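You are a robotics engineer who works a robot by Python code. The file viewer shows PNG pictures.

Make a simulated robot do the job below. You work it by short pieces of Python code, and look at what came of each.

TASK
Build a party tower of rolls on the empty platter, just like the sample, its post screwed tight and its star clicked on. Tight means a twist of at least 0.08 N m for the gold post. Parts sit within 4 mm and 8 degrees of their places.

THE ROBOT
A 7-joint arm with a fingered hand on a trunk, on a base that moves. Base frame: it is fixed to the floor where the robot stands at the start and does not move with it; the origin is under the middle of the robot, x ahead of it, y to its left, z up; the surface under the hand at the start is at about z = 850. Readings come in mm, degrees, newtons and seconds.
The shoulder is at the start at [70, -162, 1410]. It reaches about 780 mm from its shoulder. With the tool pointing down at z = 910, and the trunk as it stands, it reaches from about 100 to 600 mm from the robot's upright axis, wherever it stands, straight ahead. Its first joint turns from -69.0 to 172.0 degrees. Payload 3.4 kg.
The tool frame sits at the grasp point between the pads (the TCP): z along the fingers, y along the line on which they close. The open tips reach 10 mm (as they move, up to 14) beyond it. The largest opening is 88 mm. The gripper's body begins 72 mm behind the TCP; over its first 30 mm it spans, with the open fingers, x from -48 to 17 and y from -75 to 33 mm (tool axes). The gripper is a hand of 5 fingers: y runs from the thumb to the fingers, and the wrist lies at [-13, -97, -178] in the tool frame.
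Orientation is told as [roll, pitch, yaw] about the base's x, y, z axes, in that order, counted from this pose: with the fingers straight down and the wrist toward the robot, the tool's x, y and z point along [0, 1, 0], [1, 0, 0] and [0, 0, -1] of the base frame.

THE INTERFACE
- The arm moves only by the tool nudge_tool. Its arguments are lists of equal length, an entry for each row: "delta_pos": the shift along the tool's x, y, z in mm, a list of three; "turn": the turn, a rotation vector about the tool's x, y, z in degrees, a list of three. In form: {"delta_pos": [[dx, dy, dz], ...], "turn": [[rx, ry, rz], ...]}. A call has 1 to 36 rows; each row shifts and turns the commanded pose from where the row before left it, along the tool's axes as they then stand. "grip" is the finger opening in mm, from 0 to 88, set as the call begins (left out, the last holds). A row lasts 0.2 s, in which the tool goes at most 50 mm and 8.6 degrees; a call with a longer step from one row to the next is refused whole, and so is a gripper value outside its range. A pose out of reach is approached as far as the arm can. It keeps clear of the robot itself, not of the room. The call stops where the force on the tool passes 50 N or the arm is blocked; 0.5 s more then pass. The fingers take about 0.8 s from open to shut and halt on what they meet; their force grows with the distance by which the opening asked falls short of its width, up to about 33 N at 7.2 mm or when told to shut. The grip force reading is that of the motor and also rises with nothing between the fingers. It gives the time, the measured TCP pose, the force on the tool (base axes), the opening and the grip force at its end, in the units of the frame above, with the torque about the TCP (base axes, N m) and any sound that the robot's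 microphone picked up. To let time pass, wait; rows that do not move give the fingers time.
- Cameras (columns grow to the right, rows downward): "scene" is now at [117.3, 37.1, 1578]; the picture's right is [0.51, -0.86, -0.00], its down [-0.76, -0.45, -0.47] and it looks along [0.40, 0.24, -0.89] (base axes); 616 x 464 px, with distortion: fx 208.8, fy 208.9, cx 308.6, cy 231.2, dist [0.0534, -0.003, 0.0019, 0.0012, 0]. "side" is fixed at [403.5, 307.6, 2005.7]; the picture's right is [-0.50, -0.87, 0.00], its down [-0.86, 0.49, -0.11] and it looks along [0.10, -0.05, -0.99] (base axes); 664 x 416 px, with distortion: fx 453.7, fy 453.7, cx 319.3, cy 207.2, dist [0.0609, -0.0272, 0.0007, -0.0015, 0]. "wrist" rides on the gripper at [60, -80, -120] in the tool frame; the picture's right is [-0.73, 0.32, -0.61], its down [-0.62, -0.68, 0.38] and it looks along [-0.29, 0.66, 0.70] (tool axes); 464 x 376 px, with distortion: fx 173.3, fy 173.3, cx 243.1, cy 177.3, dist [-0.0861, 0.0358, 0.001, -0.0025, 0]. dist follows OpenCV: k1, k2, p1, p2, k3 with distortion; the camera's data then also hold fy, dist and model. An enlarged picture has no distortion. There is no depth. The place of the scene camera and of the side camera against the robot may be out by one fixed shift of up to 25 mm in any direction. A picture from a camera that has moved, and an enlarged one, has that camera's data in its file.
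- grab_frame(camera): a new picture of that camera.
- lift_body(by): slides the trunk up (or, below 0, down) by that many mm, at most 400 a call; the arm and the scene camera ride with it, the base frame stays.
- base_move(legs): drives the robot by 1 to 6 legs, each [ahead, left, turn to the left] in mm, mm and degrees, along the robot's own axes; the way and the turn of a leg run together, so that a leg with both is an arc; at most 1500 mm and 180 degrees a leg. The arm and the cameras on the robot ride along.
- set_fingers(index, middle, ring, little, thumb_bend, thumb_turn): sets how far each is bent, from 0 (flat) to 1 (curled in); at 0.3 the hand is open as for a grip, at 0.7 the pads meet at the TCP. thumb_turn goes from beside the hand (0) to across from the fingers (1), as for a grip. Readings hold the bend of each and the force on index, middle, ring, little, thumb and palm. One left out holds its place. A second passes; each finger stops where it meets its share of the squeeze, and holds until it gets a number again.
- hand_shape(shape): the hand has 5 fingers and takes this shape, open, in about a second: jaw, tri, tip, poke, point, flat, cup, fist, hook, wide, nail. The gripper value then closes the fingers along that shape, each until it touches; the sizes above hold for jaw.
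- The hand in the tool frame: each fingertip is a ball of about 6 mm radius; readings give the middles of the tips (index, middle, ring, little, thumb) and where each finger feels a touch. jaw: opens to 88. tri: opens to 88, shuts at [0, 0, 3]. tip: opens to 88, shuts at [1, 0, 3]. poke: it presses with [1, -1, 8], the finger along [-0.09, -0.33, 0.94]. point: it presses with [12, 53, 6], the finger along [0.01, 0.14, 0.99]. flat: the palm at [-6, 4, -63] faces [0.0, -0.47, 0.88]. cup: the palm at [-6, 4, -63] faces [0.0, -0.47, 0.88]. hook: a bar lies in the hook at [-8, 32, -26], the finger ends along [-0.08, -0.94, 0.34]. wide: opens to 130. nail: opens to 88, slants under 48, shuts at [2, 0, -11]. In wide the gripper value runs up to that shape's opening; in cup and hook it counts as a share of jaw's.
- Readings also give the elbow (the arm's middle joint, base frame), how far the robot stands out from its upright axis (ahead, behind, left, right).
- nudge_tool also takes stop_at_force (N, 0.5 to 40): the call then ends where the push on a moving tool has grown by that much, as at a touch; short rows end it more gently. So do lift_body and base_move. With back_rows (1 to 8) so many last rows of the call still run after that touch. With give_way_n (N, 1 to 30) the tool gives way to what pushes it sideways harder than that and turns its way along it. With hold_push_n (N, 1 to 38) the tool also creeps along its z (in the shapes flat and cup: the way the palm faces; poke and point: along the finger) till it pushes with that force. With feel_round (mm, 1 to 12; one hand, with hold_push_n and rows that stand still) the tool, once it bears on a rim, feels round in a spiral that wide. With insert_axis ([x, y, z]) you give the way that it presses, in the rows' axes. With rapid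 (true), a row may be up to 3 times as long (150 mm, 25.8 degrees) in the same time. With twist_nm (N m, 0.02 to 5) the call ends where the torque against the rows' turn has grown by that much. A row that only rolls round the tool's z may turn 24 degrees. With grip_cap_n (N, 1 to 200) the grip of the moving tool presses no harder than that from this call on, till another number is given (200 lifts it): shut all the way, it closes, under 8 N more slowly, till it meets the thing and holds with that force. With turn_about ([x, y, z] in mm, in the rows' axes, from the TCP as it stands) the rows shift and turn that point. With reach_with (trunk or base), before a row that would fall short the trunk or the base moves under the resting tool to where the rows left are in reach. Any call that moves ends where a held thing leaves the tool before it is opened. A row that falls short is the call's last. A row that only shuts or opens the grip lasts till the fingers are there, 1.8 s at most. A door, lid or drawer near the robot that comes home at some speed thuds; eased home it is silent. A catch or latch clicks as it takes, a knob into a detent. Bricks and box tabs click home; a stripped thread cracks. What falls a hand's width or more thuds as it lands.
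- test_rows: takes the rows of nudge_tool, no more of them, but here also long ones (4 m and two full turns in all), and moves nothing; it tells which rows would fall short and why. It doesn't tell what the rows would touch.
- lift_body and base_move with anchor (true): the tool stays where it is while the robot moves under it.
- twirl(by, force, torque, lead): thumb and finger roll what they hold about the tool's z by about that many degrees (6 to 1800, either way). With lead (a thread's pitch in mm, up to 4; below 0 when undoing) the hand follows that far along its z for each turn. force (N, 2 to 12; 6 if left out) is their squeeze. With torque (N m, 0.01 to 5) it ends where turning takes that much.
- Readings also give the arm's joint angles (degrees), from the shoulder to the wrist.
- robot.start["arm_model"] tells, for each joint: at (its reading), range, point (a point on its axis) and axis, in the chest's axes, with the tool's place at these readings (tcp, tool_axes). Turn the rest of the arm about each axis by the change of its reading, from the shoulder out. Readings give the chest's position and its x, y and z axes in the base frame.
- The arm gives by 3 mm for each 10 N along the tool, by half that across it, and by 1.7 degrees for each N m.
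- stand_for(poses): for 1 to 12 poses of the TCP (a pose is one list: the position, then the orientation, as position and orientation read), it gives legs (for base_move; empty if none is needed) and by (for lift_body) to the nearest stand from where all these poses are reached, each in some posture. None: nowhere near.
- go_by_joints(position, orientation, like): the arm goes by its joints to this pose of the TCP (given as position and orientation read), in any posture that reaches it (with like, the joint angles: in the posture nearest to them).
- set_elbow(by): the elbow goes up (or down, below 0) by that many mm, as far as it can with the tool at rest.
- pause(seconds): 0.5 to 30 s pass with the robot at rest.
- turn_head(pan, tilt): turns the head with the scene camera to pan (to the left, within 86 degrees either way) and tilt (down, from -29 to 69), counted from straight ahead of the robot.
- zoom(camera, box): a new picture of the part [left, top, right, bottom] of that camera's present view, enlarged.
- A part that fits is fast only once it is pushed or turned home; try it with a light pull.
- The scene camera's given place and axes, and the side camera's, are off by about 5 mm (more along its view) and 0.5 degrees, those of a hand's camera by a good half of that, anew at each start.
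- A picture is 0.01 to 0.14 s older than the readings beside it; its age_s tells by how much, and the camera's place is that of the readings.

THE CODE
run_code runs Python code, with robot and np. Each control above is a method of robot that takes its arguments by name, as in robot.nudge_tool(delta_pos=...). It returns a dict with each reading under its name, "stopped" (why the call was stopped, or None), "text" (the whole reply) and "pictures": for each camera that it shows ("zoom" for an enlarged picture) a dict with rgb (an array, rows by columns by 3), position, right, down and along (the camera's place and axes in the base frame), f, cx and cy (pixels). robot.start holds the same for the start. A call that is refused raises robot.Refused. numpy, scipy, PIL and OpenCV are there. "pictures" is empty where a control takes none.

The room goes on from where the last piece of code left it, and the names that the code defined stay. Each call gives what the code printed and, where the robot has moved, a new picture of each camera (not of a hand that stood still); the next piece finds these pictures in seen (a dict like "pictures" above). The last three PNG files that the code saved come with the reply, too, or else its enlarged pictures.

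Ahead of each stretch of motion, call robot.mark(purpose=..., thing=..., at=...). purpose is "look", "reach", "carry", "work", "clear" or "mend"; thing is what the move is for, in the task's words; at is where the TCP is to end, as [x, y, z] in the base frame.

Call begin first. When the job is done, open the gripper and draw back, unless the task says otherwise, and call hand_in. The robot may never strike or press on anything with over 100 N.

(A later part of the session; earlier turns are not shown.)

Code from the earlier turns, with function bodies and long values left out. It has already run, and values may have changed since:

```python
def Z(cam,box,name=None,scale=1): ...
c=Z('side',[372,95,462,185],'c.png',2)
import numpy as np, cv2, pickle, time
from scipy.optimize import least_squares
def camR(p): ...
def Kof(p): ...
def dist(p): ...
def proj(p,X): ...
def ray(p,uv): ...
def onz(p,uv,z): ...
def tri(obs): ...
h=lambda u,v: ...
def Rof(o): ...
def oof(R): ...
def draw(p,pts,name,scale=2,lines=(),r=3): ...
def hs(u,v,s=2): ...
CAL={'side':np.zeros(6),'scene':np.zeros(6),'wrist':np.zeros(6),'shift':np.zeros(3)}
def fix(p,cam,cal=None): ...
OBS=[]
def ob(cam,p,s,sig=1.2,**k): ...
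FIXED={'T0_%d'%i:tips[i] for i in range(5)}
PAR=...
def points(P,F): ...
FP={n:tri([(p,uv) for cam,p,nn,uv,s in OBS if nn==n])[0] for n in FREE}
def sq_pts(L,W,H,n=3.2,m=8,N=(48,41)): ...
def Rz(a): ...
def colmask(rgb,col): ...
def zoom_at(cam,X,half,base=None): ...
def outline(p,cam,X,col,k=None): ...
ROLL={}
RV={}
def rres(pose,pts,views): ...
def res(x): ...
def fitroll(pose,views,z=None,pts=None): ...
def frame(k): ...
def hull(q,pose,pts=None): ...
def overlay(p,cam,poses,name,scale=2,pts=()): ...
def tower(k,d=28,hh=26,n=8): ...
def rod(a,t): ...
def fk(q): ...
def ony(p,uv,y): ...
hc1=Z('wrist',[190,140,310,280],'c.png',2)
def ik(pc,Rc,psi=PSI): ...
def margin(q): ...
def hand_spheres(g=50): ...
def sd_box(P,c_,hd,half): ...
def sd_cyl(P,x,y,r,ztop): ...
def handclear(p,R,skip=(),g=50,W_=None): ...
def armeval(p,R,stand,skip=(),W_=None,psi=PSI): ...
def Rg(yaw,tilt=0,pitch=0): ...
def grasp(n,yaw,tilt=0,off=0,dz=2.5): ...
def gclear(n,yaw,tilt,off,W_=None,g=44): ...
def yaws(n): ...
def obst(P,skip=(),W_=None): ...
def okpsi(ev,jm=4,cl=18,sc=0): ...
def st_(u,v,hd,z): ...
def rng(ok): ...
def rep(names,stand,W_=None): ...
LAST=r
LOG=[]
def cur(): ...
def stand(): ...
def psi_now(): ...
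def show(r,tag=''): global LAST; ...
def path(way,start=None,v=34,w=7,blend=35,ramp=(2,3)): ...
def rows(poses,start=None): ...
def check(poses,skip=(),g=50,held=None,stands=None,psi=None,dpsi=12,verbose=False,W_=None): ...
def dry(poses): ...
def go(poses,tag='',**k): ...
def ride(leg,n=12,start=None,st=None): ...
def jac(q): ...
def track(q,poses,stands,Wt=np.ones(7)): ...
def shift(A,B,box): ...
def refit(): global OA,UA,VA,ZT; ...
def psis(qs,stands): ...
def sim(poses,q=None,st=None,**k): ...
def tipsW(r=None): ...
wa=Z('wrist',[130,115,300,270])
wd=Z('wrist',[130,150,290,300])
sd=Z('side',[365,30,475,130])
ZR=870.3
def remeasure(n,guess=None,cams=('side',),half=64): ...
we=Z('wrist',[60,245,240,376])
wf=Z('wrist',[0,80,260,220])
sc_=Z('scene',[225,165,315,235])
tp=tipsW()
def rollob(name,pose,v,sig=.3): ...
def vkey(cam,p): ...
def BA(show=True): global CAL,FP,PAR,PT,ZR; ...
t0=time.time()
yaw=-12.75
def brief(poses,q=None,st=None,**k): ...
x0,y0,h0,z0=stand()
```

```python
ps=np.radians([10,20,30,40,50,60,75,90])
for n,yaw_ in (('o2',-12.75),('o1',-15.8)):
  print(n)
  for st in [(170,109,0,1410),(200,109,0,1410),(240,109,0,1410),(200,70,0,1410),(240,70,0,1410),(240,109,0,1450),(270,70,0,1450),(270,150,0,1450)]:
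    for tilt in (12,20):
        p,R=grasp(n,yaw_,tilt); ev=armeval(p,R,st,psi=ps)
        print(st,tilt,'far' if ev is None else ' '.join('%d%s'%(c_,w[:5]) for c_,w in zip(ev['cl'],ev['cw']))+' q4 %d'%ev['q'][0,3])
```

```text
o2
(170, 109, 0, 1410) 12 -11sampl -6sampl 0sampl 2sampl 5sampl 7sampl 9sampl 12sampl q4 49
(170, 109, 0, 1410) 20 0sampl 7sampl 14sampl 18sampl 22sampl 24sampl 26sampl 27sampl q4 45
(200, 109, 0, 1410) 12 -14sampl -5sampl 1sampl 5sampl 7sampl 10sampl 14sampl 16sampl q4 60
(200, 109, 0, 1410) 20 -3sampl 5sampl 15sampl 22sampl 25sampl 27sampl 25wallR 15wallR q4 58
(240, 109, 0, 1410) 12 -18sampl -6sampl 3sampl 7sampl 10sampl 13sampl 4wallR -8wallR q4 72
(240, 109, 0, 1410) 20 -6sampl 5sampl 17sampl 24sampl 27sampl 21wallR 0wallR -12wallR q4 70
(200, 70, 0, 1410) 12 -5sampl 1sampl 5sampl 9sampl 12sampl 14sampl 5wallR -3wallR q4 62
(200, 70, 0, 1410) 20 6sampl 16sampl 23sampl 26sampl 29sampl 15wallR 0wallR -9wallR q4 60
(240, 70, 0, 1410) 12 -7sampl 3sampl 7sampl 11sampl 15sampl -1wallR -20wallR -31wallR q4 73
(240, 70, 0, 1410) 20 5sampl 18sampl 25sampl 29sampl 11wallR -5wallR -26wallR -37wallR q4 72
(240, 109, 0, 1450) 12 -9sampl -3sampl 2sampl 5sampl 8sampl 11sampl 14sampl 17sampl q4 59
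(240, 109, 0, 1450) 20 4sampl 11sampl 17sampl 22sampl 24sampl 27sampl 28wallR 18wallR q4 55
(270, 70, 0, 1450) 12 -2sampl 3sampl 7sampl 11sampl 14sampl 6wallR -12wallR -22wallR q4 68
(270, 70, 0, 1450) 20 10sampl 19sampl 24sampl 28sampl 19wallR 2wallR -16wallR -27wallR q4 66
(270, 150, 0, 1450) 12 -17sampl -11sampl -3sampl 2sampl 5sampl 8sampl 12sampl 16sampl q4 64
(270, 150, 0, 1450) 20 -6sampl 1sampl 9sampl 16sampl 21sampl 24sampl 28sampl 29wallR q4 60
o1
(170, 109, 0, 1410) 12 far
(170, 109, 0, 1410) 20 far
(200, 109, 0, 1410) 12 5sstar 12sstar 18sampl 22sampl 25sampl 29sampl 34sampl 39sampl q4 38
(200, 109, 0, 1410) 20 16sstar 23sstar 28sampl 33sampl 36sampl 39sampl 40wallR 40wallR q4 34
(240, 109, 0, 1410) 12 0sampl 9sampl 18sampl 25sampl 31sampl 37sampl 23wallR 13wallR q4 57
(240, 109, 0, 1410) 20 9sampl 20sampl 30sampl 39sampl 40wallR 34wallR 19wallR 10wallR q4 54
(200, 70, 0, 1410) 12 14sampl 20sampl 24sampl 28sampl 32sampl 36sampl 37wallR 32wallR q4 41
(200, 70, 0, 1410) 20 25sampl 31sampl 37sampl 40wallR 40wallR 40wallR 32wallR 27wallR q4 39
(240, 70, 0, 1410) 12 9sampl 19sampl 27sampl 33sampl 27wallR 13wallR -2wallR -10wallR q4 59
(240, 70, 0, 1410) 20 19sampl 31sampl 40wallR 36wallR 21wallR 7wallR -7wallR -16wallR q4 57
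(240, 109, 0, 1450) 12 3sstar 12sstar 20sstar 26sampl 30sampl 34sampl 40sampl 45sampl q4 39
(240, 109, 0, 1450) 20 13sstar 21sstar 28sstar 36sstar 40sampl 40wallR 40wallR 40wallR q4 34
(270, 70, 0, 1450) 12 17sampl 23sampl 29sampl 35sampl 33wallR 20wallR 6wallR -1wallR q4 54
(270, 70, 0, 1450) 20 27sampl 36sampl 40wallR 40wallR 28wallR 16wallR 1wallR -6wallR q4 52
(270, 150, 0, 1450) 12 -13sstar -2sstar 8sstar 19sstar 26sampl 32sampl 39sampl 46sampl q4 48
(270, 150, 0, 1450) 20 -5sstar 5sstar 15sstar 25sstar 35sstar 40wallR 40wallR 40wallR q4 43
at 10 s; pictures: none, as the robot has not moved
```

```python
def qfor(p,R,psi,st=None):
    x,y,hd,z=st or stand(); s_=ik(Rz(hd).T@(p-[x,y,z]),Rz(hd).T@R,np.radians([psi])); return s_[0][0]
def jpath(q0,q1,st=None,n=14):
    x,y,hd,z=st or stand(); qs=np.array([np.array(q0)+(np.array(q1)-q0)*t for t in np.linspace(0,1,n)]); out=[]
    for q in qs: p,R,_,_=fk(q); out.append((Rz(hd)@p+[x,y,z],Rz(hd)@R))
    return out,psis(qs,[None]*n)
def jgo(p,R,psi,tag=''):
    return show(robot.go_by_joints(position=[float(v) for v in p],orientation=[float(v) for v in oof(R)],like=[float(v) for v in qfor(p,R,psi)]),tag)
def mark(purpose,thing,at): robot.mark(purpose=purpose,thing=thing,at=[round(float(v),1) for v in at])
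pg,Rg_=grasp('o2',yaw,20,-6,3)
ps_,ss=ride([45,0,0]); check(ps_,stands=ss,dpsi=2)
q1=qfor(pg+[0,0,36],Rg_,52,ss[-1]); jp,jps=jpath(LAST['joint angles'],q1,ss[-1]); check(jp,stands=[ss[-1]]*len(jp),psi=jps,dpsi=4); print(np.array([p for p,_ in jp])[::3])
brief([(pg+[0,0,36*t],Rg_) for t in (.75,.5,.25,0)],q1,ss[-1],skip=('o2','o1'),dpsi=6)[2]
mark('reach','orange roll',pg)
r=show(robot.base_move(legs=[[45,0,0]]))
r=jgo(pg+[0,0,36],Rg_,52); print(pg+[0,0,36],oof(Rg_))
wd=Z('wrist',[150,150,300,300]); overlay(wd,'wrist',[ROLL['o1'],ROLL['o2']],'a.png',2,tipsW())
sd=Z('side',[355,30,465,130]); overlay(sd,'side',[ROLL['o1'],ROLL['o2']],'b.png',2,tipsW())
```

```text
12 rows {'hand': (20.4, 'o1', 23, 8), 'arm': (35.5, 'sample', 0), 'joint': (37.0, 6, 0), 'self': (68.7, 0)}
14 rows {'hand': (16.4, 'o1', 23, 13), 'arm': (34.3, 'sample', 13), 'joint': (37.1, 6, 0), 'self': (70.0, 0)}
[[ 747.52 -128.02  913.49]
 [ 751.4  -118.2   916.43]
 [ 751.54 -108.51  916.74]
 [ 748.04  -99.6   914.52]
 [ 741.02  -92.07  909.97]]
 t 10.9 p [749.5, -128.6, 912.0] o [7.9, 0.1, -7.9] F [-0.1, -0.1, -0.2] gap 50.6 gf 0.1 ff [0.0, 0.0, 0.0, 0.0, 0.0, 0.0] | q [23.2, 18.9, -12.8, 61.0, 23.5, -43.9, 11.4] psi 24.0 stand [ 185.2  108.3   -0.2 1410.2]  
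 t 12.2 p [737.3, -88.2, 907.6] o [20.1, 0.0, -12.9] F [-0.3, -0.8, 0.6] gap 50.6 gf 0.1 ff [0.0, 0.1, 0.1, 0.0, 0.0, 0.0] | q [24.5, 29.0, -37.0, 64.4, 33.6, -32.2, 39.0] psi 50.0 stand [ 182.   109.1   -0.2 1410.3]  
[737.78 -89.45 907.73] [ 20.     0.   -12.75]
at 12 s; pictures: scene, wrist, side, a.png, b.png
```

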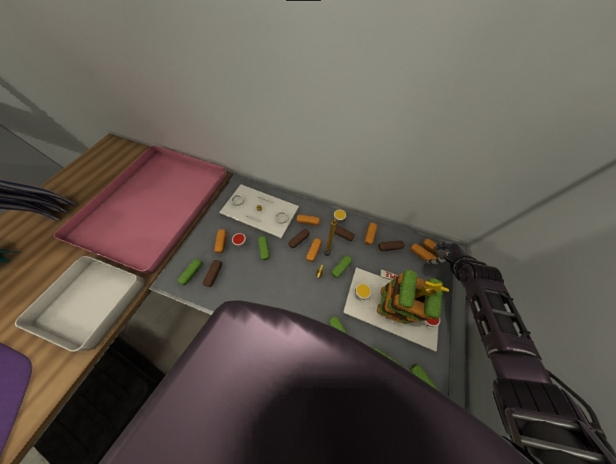

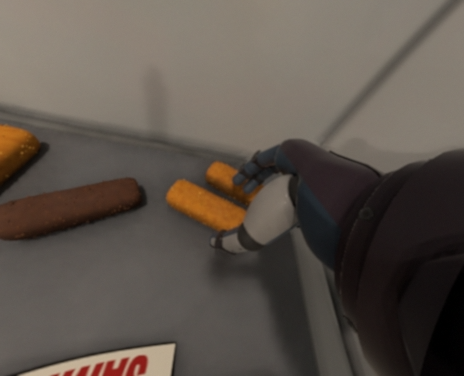

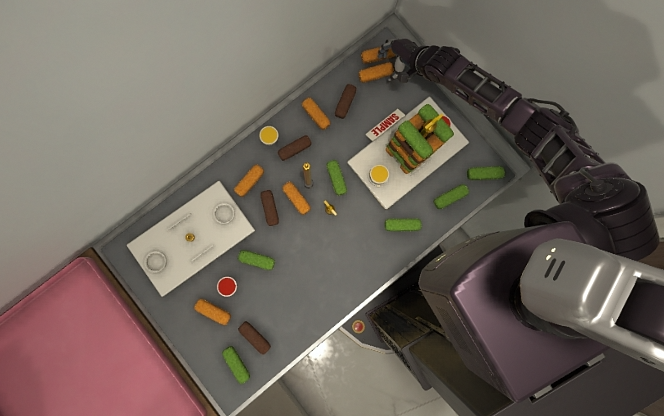

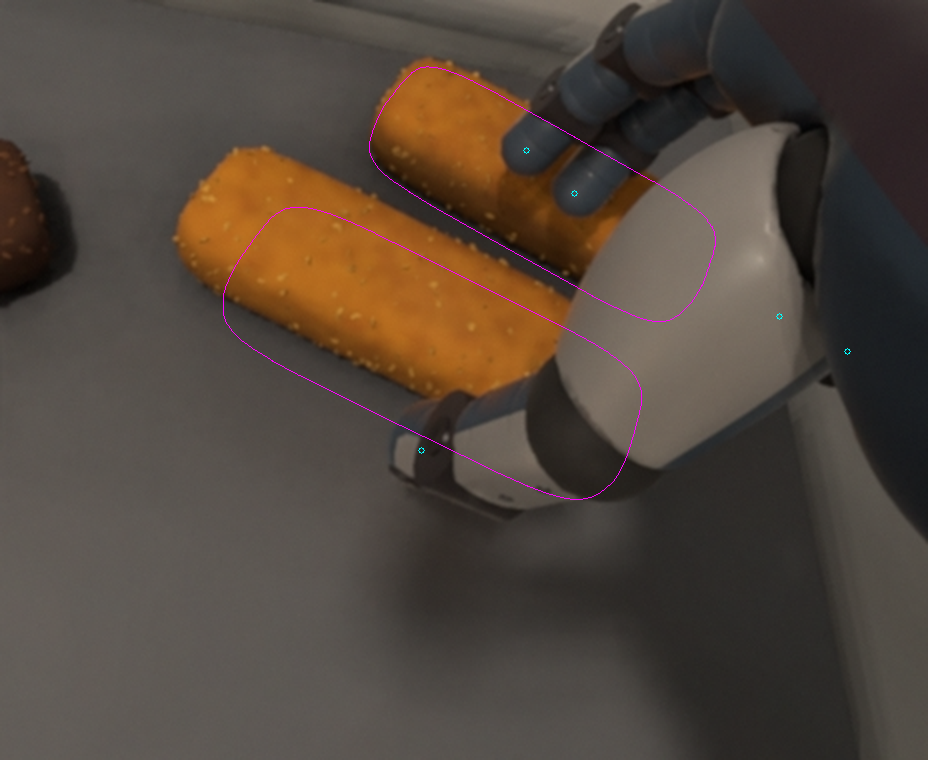

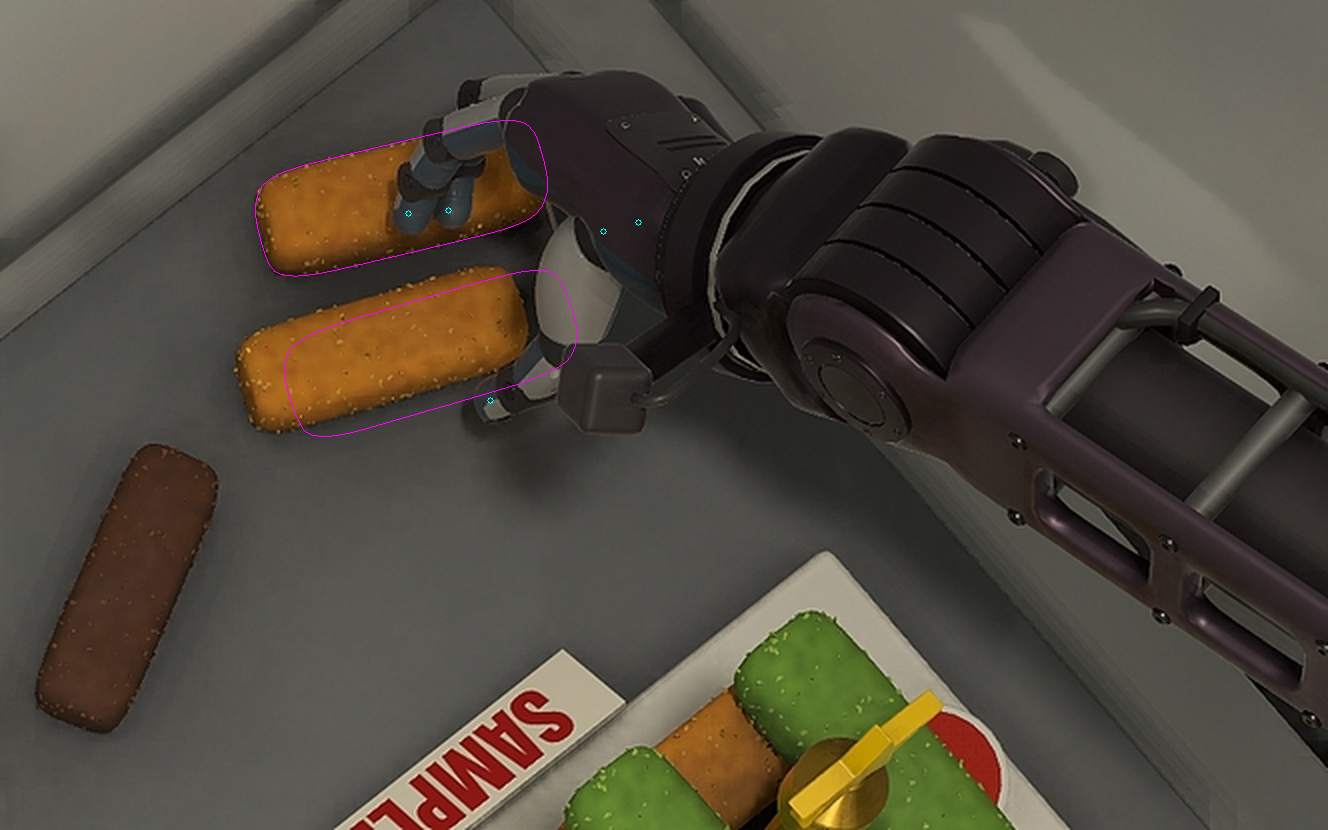

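```python
OBS[:]=[o for o in OBS if o[2]!='R_o2']; FP.pop('R_o2')
tp=tipsW()
for i in range(5): FIXED['T3_%d'%i]=tp[i]
ob('side',sd,2,sig=1.5,T3_0=(411,217),T3_1=(452,209))
wg=Z('wrist',[100,330,190,376]); overlay(wg,'wrist',[],'a.png',2,[FP['signR']])
g_=np.r_[onz(fix(sd,'side'),h(382,348),ZR),77]
x,e_,vs=remeasure('o2',g_); print(x,e_); ROLL['o2']=x; RV['o2']=vs
wh=Z('wrist',[155,155,265,245]); overlay(wh,'wrist',[ROLL['o1'],ROLL['o2']],'b.png',2,tipsW())
```

```text
[747.77 -70.99 868.73  76.93] 0.11
at 12 s; pictures: a.png, b.png
```

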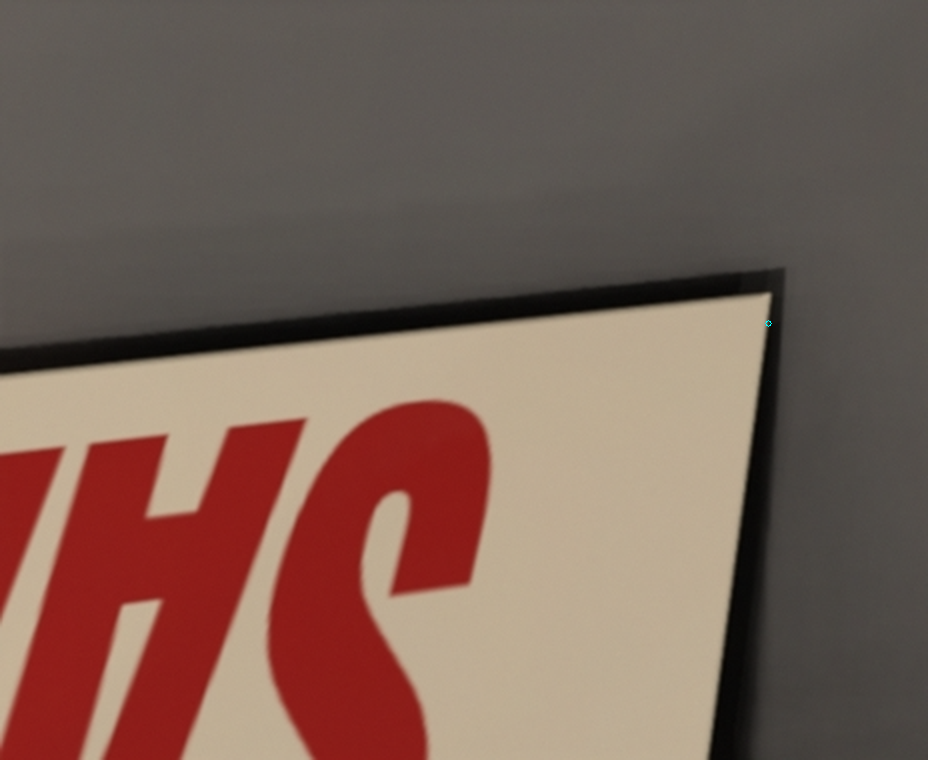

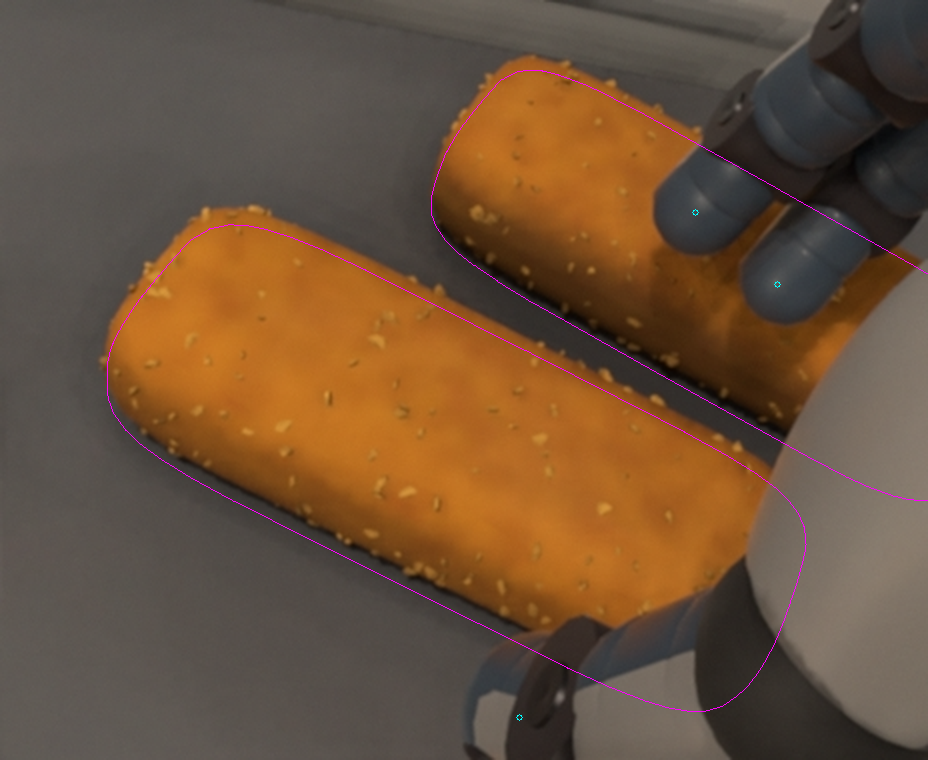

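```python
ob('wrist',wg,2,sig=2,signR=(771,293)); ob('wrist',wh,2,sig=1.5,T3_0=(700,208),T3_1=(787,278))
BA(); ZT=ZR-13; OA,UA,VA=frame('A')
for n in ROLL: ROLL[n],_=fitroll(ROLL[n],RV[n],ZR)
overlay(wh,'wrist',[ROLL['o1'],ROLL['o2']],'b.png',2,tipsW())
print(ROLL['o2'],ROLL['o1'],Rz(ROLL['o2'][3]).T@(ROLL['o1'][:3]-ROLL['o2'][:3]))
```

```text
{'side': array([-0.28, -0.18,  0.11, -0.04, -0.76, -7.61]), 'scene': array([ 0.1 , -0.32,  0.25, -0.63,  1.53,  2.63]), 'wrist': array([ 0.33, -0.07,  0.17,  5.2 ,  2.75, -1.58]), 'shift': array([-5.74, -1.35,  7.56])}
Ax 605.0(1.5), Ay 555.7(1.6), Ah 6.3(0.1), Bx 522.6(0.6), By -34.3(0.6), Bh 9.1(0.1), z0 868.2(1.6), a 139.1(0.4), b 79.0(0.3), ring 102.4(0.4), hring 8.8(0.6), rib 49.4(0.2), ribl 34.8(0.2), hrib 4.6(0.4), hsock 15.7(0.7), hdip 32.8(0.9), px 579.3(1.0), py 230.2(0.9), pz 1096.0(1.5), psh 1083.3(1.5), phz 875.5(2.1), zdip 890.5(1.9), zr 869.7(1.5)
{'red': array([451.84, 531.04, 890.51]), 'yel': array([733.76, 258.46, 890.56]), 'sign': array([619.55,  36.97, 861.55]), 'star': array([495.32, 217.18, 911.85]), 'sR': array([ 526.66,  -56.65, 1130.26]), 'sL': array([ 518.41,  -12.31, 1131.07]), 'sT': array([ 521.7 ,  -33.81, 1149.17]), 'signR': array([637.49, -71.87, 861.49]), 'signN': array([609.75, -76.46, 873.7 ])}
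{('scene', 117, 37, 1578): array([-0.  , -0.01, -0.  ,  0.  ,  0.06,  0.03]), ('scene', 122, 136, 1578): array([ 0.01, -0.03, -0.01,  0.1 ,  0.03, -0.05]), ('scene', 123, 137, 1578): array([-0.  ,  0.01,  0.01, -0.02, -0.03,  0.01]), ('scene', 254, 148, 1578): array([-0.  ,  0.02,  0.  , -0.08, -0.04,  0.02]), ('wrist', 407, -68, 1144): array([ 0.02, -0.04,  0.01,  0.49,  0.1 , -0.05]), ('wrist', 496, -94, 1175): array([-0.  ,  0.  , -0.01,  0.19,  0.06, -0.04]), ('wrist', 628, -84, 1175): array([-0.  , -0.02,  0.  ,  0.14,  0.  ,  0.05]), ('wrist', 629, -75, 1040): array([-0.03,  0.02, -0.02, -0.54, -0.6 ,  0.22]), ('wrist', 664, -55, 1042): array([ 0.03,  0.03,  0.02, -0.23,  0.41, -0.19])}
scene B_red [-0.47 -2.6 ]
wrist B_yel [2.24 0.82]
wrist T3_1 [-2.74  0.68]
[747.7  -69.89 869.7   77.02] [ 787.43 -100.75  869.7    74.2 ] [-21.14 -45.65   0.  ]
at 12 s; pictures: b.png
```

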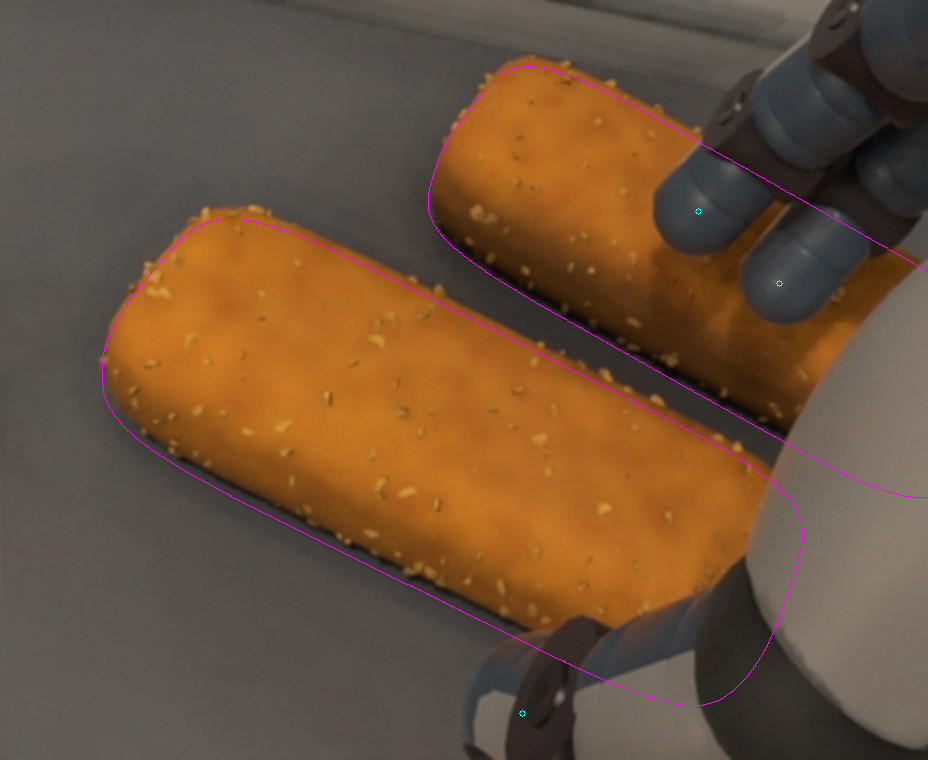

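```python
yaw=ROLL['o2'][3]-90
pg,Rg_=grasp('o2',yaw,22,-8,3.5); pg=pg+Rg_[:,1]*(-1.6+.8)
pp=path([(pg+[0,0,27],Rg_),(pg,Rg_)],v=9,blend=6,ramp=(1,2)); qb,psb,w=brief(pp,skip=('o2','o1'),g=38,dpsi=6); print(qb,psb,w); dry(pp)
mark('reach','orange roll',pg)
r=go(pp,grip=38,stop_at_force=4); print(pg,r['fingertips'])
wh=Z('wrist',[170,150,290,270]); overlay(wh,'wrist',[ROLL['o1'],ROLL['o2']],'a.png',2,tipsW())
sd=Z('side',[345,30,455,130]); overlay(sd,'side',[ROLL['o1'],ROLL['o2']],'b.png',2,tipsW())
```

```text
[ 28.67  23.91 -41.45  48.74  43.55 -22.    29.84] 52.0 {'hand': (34.4, 'sample', 0, 0), 'arm': (22.7, 'sample', 5), 'joint': (46.7, 4, 6), 'self': (74.2, 5)}
every row is in reach
 t 14.3 p [747.0, -77.7, 887.4] o [21.9, 0.0, -13.0] F [0.0, 0.2, 0.5] gap 37.3 gf 0.0 ff [0.0, 0.8, 0.1, 0.0, 0.0, 0.1] | q [27.1, 25.5, -38.9, 55.1, 38.7, -26.3, 33.8] psi 50.0 stand [ 182.3  108.9   -0.2 1410.2] STOP: stopped in row 6: the force on the tool changed by as much as was asked; the commanded pose now lies on the row's line, as far along as the tool got
   extra {'touch': [None, [-9.3, 36.1, 1.8], None, None, None], "joints allow a turn about the tool's z of": [80.0, 0.0], 'stopped in row 6': "the force on the tool changed by as much as was asked; the commanded pose now lies on the row's line, as far along as the tool got"}
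[745.12 -77.51 873.2 ] [[7.3, 24.4, 2.8], [-7.4, 23.1, 3.3], [-20.5, -5.8, -47.2], [-30.6, -7.4, -51.8], [0.1, -25.2, 1.0]]
at 14 s; pictures: scene, wrist, side, a.png, b.png
```

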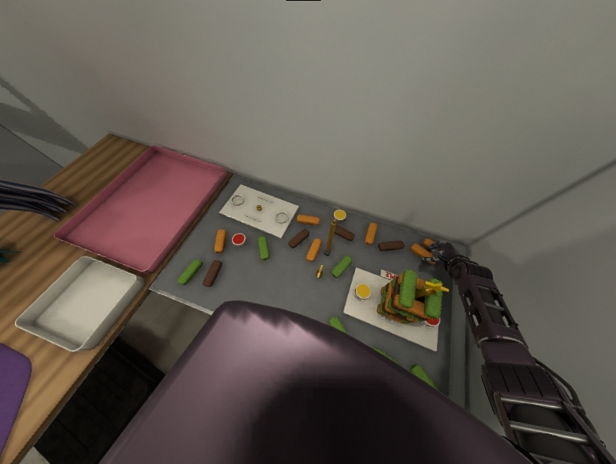

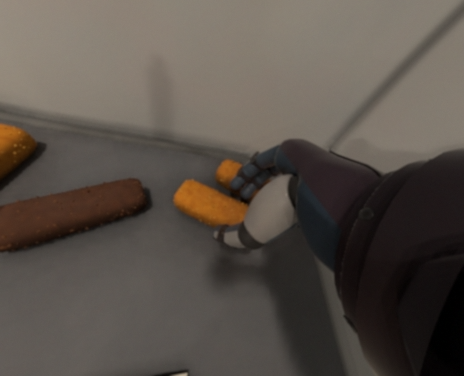

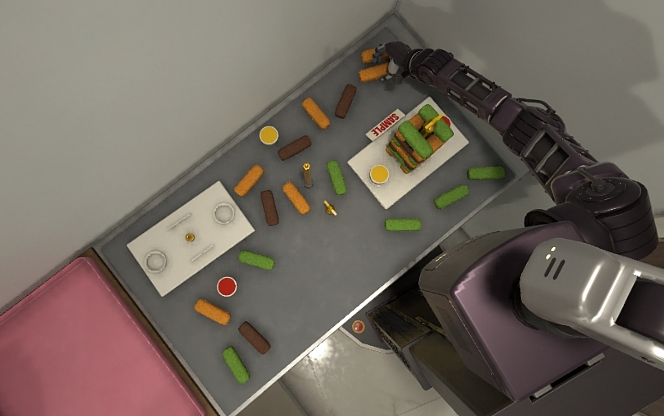

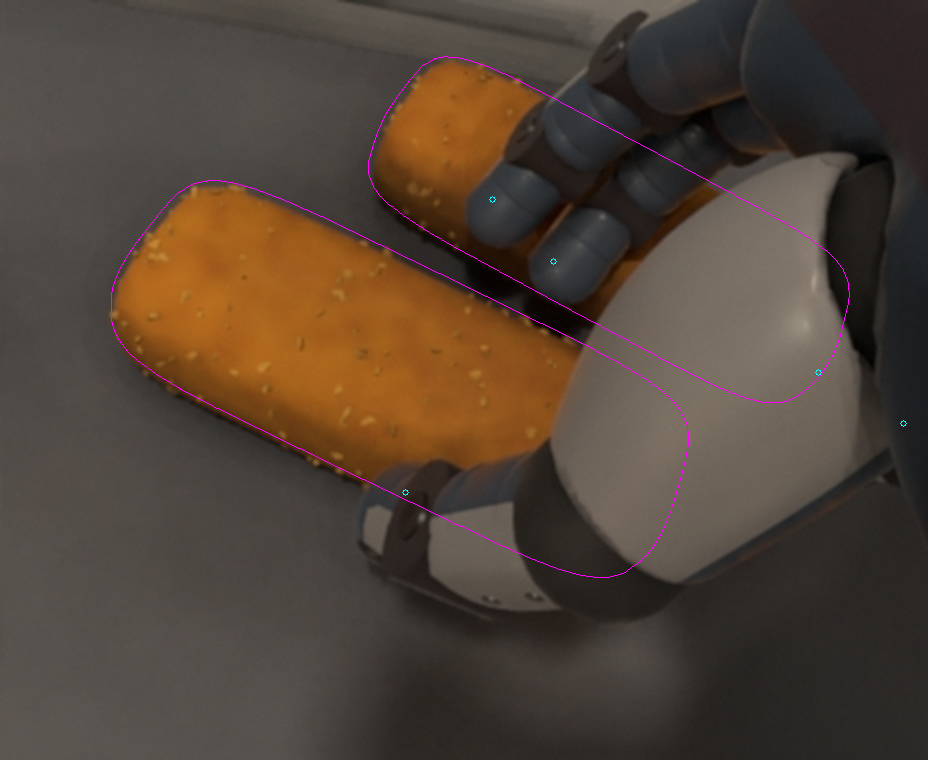

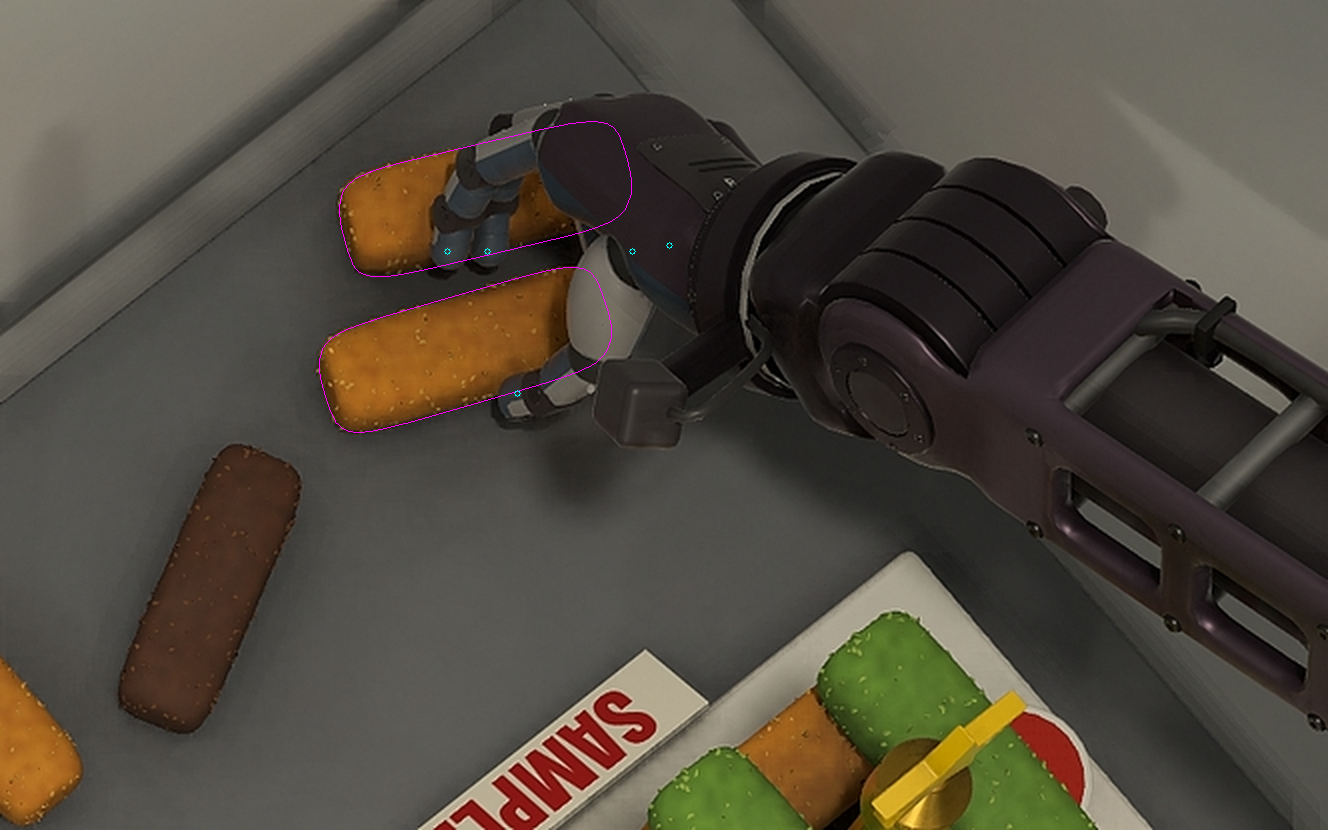

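```python
def onx(p,uv,x,r=None):
    r=r or LAST; q=fix(p,'wrist'); R=Rof(r['orientation']); o=R.T@(q['position']-np.array(r['position'])); d_=ray(q,uv)@R
    return o+d_*((x-o[0])/d_[:,0])[:,None]
print('gap37 index DIP,PIP',onx(wh,[h(531,126),h(620,46)],14.5),'thumb IP',onx(wh,[h(421,517)],7))
print('gap50 index',onx(wa,[hs(898,387,3),hs(998,301,3)],14.5,LOG[2]),'thumb',onx(wa,[hs(745,893,3)],7,LOG[2]),LOG[2]['finger_gap'])
print('gap86 index',onx(hc1,[h(443,112),h(502,76)],14.5,LOG[0]),'thumb',onx(hc1,[h(278,579)],7,LOG[0]))
print(LAST['bend'],LOG[2]['bend'])
s1=Z('side',[372,36,412,88],'a.png',2)
s2=Z('scene',[415,236,455,272],'b.png',2)
```

```text
gap37 index DIP,PIP [[ 14.5   22.98 -17.28]
 [ 14.5   29.3  -34.25]] thumb IP [[  7.   -36.83 -21.8 ]]
gap50 index [[  14.5  -165.69  -83.78]
 [  14.5  -163.7   -90.78]] thumb [[   7.   -188.99  -75.97]] 50.6
gap86 index [[ 14.5   40.78 -13.24]
 [ 14.5   38.17 -30.62]] thumb [[  7.   -45.93 -14.49]]
[0.53, 0.53, 0.95, 0.96, 0.54, 1.0] [0.47, 0.47, 0.95, 0.96, 0.47, 1.0]
at 14 s; pictures: a.png, b.png
```

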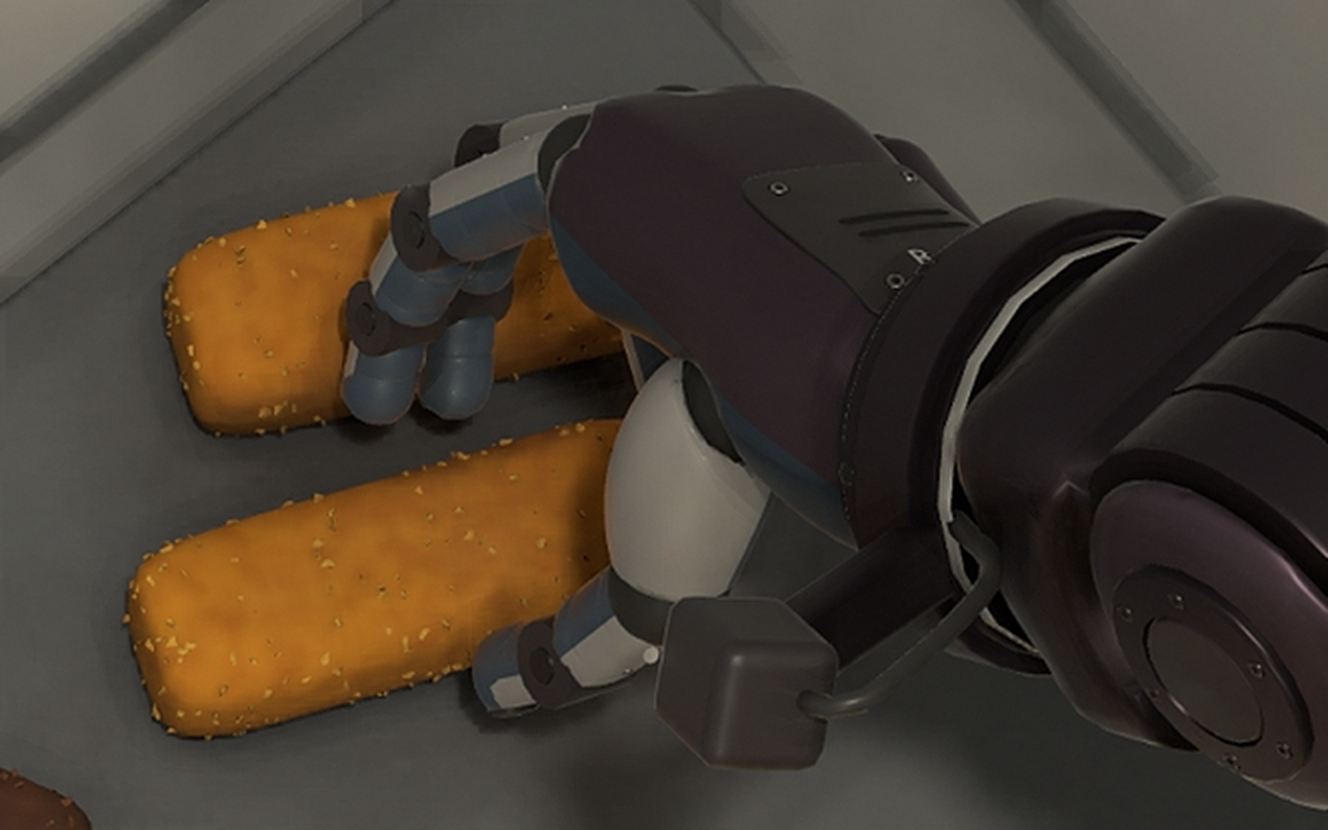

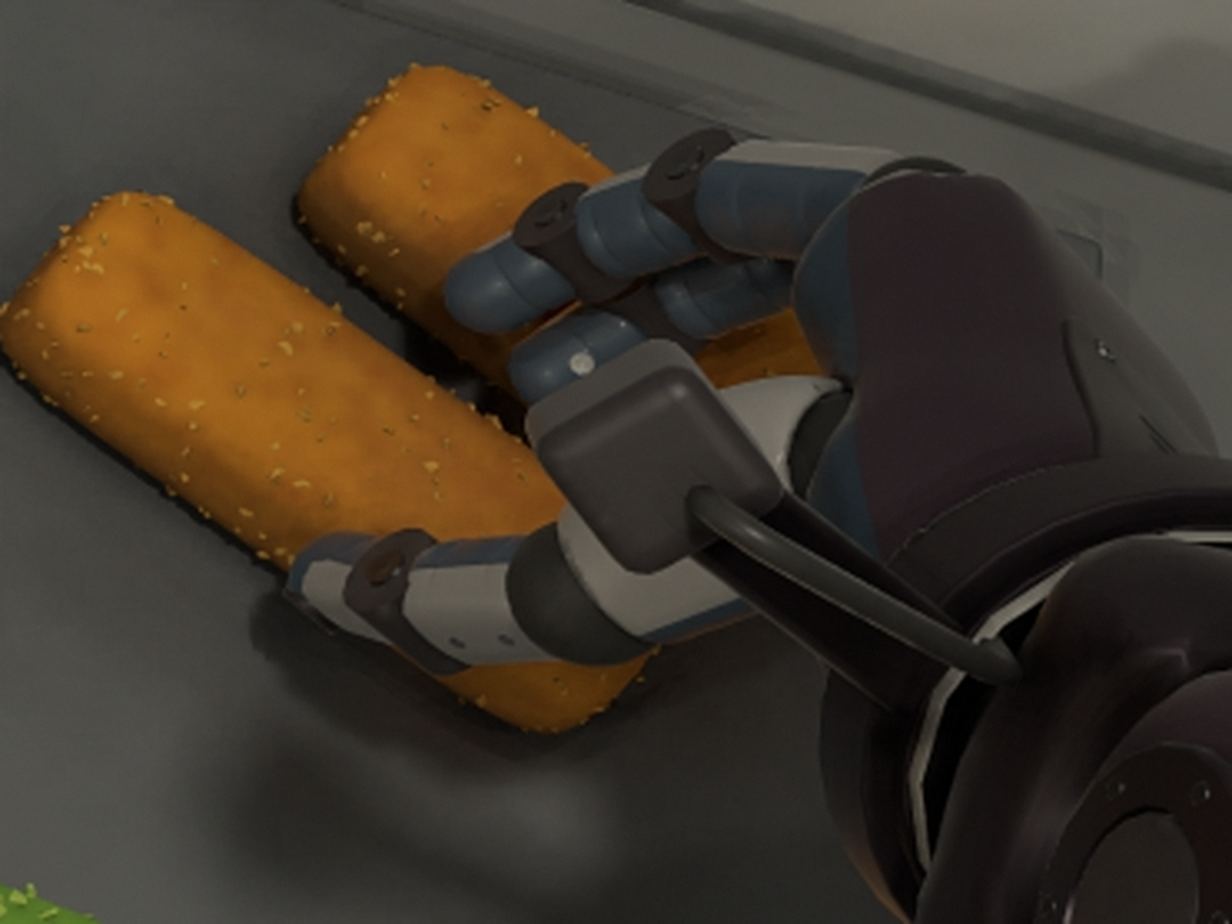

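```python
def toT(X,r=None): r=r or LAST; return (np.array(X)-np.array(r['position']))@Rof(r['orientation'])
Wq,Sq,Cq=fix(wh,'wrist'),fix(s1,'side'),fix(s2,'scene')
for n,w_,s_,c_ in [('idx tip',(500,213),(378,392),(482,293)),('idx DIP',(529,129),(365,322),(550,215)),('idx PIP',(618,48),(414,231),(688,164)),('mid tip',(566,268),(455,388),(548,375)),('th IP',(414,518),(543,663),(386,565)),('th tip',(392,505),(505,672),(325,572)),('th MP',(575,540),(655,600),(570,592))]:
    X,e_=tri([(Wq,h(*w_)),(Sq,h(*s_)),(Cq,h(*c_))]); print(n,toT(X),e_)
print(LAST['fingertips'])
```

```text
idx tip [ 4.29 25.59  5.76] [0.44, 0.36, 0.38]
idx DIP [11.31 31.75 -7.18] [0.49, 0.82, 0.4]
idx PIP [ 12.67  35.59 -28.51] [0.5, 0.79, 0.55]
mid tip [-10.28  24.65   5.22] [0.79, 0.53, 0.3]
th IP [  4.86 -33.13 -14.3 ] [1.1, 0.6, 0.55]
th tip [ -0.51 -25.9    4.4 ] [0.24, 0.5, 0.35]
th MP [  1.33 -37.54 -42.58] [1.64, 1.31, 1.07]
[[7.3, 24.4, 2.8], [-7.4, 23.1, 3.3], [-20.5, -5.8, -47.2], [-30.6, -7.4, -51.8], [0.1, -25.2, 1.0]]
at 14 s; pictures: none, as the robot has not moved
```

```python
p0,Rc=cur(); ya=Rc[:,1]; xa=Rof([0,0,-13])[:,0]
a1=p0-4.2*ya-4*xa+[0,0,-2.3]; a2=a1-12.5*ya-2*xa
mark('mend','orange roll that slid against its neighbour',a2)
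pp=[(p0+(a1-p0)*.5,Rc),(a1,Rc)]+[(a1+(a2-a1)*t,Rc) for t in (.25,.5,.75,1)]
print(brief(pp,skip=('o1','o2'),g=38,dpsi=5)[2])
r=go(pp,stop_at_force=6); print(a2,r['fingertips'])
wh=Z('wrist',[160,150,290,280]); overlay(wh,'wrist',[ROLL['o1'],ROLL['o2']],'a.png',2,tipsW())
sd=Z('side',[345,35,425,110]); overlay(sd,'side',[ROLL['o1'],ROLL['o2']],'b.png',2,tipsW())
```

```text
{'hand': (26.1, 'sample', 0, 5), 'arm': (24.0, 'sample', 5), 'joint': (48.6, 2, 0), 'self': (76.9, 0)}
 t 16.1 p [728.3, -80.3, 885.6] o [21.8, 0.1, -13.0] F [0.8, -0.5, -0.9] gap 38.3 gf 0.1 ff [0.1, 0.1, 0.1, 0.0, 0.0, 0.1] | q [23.2, 27.2, -37.2, 60.5, 35.6, -27.4, 36.5] psi 50.0 stand [ 182.   109.    -0.2 1410.3]  
   extra {"joints allow a turn about the tool's z of": [90.0, -10.0]}
[729.38 -79.79 885.1 ] [[7.3, 24.4, 2.8], [-8.1, 25.3, 2.3], [-20.5, -5.8, -47.2], [-30.6, -7.4, -51.8], [0.1, -25.2, 1.0]]
at 16 s; pictures: scene, wrist, side, a.png, b.png
```

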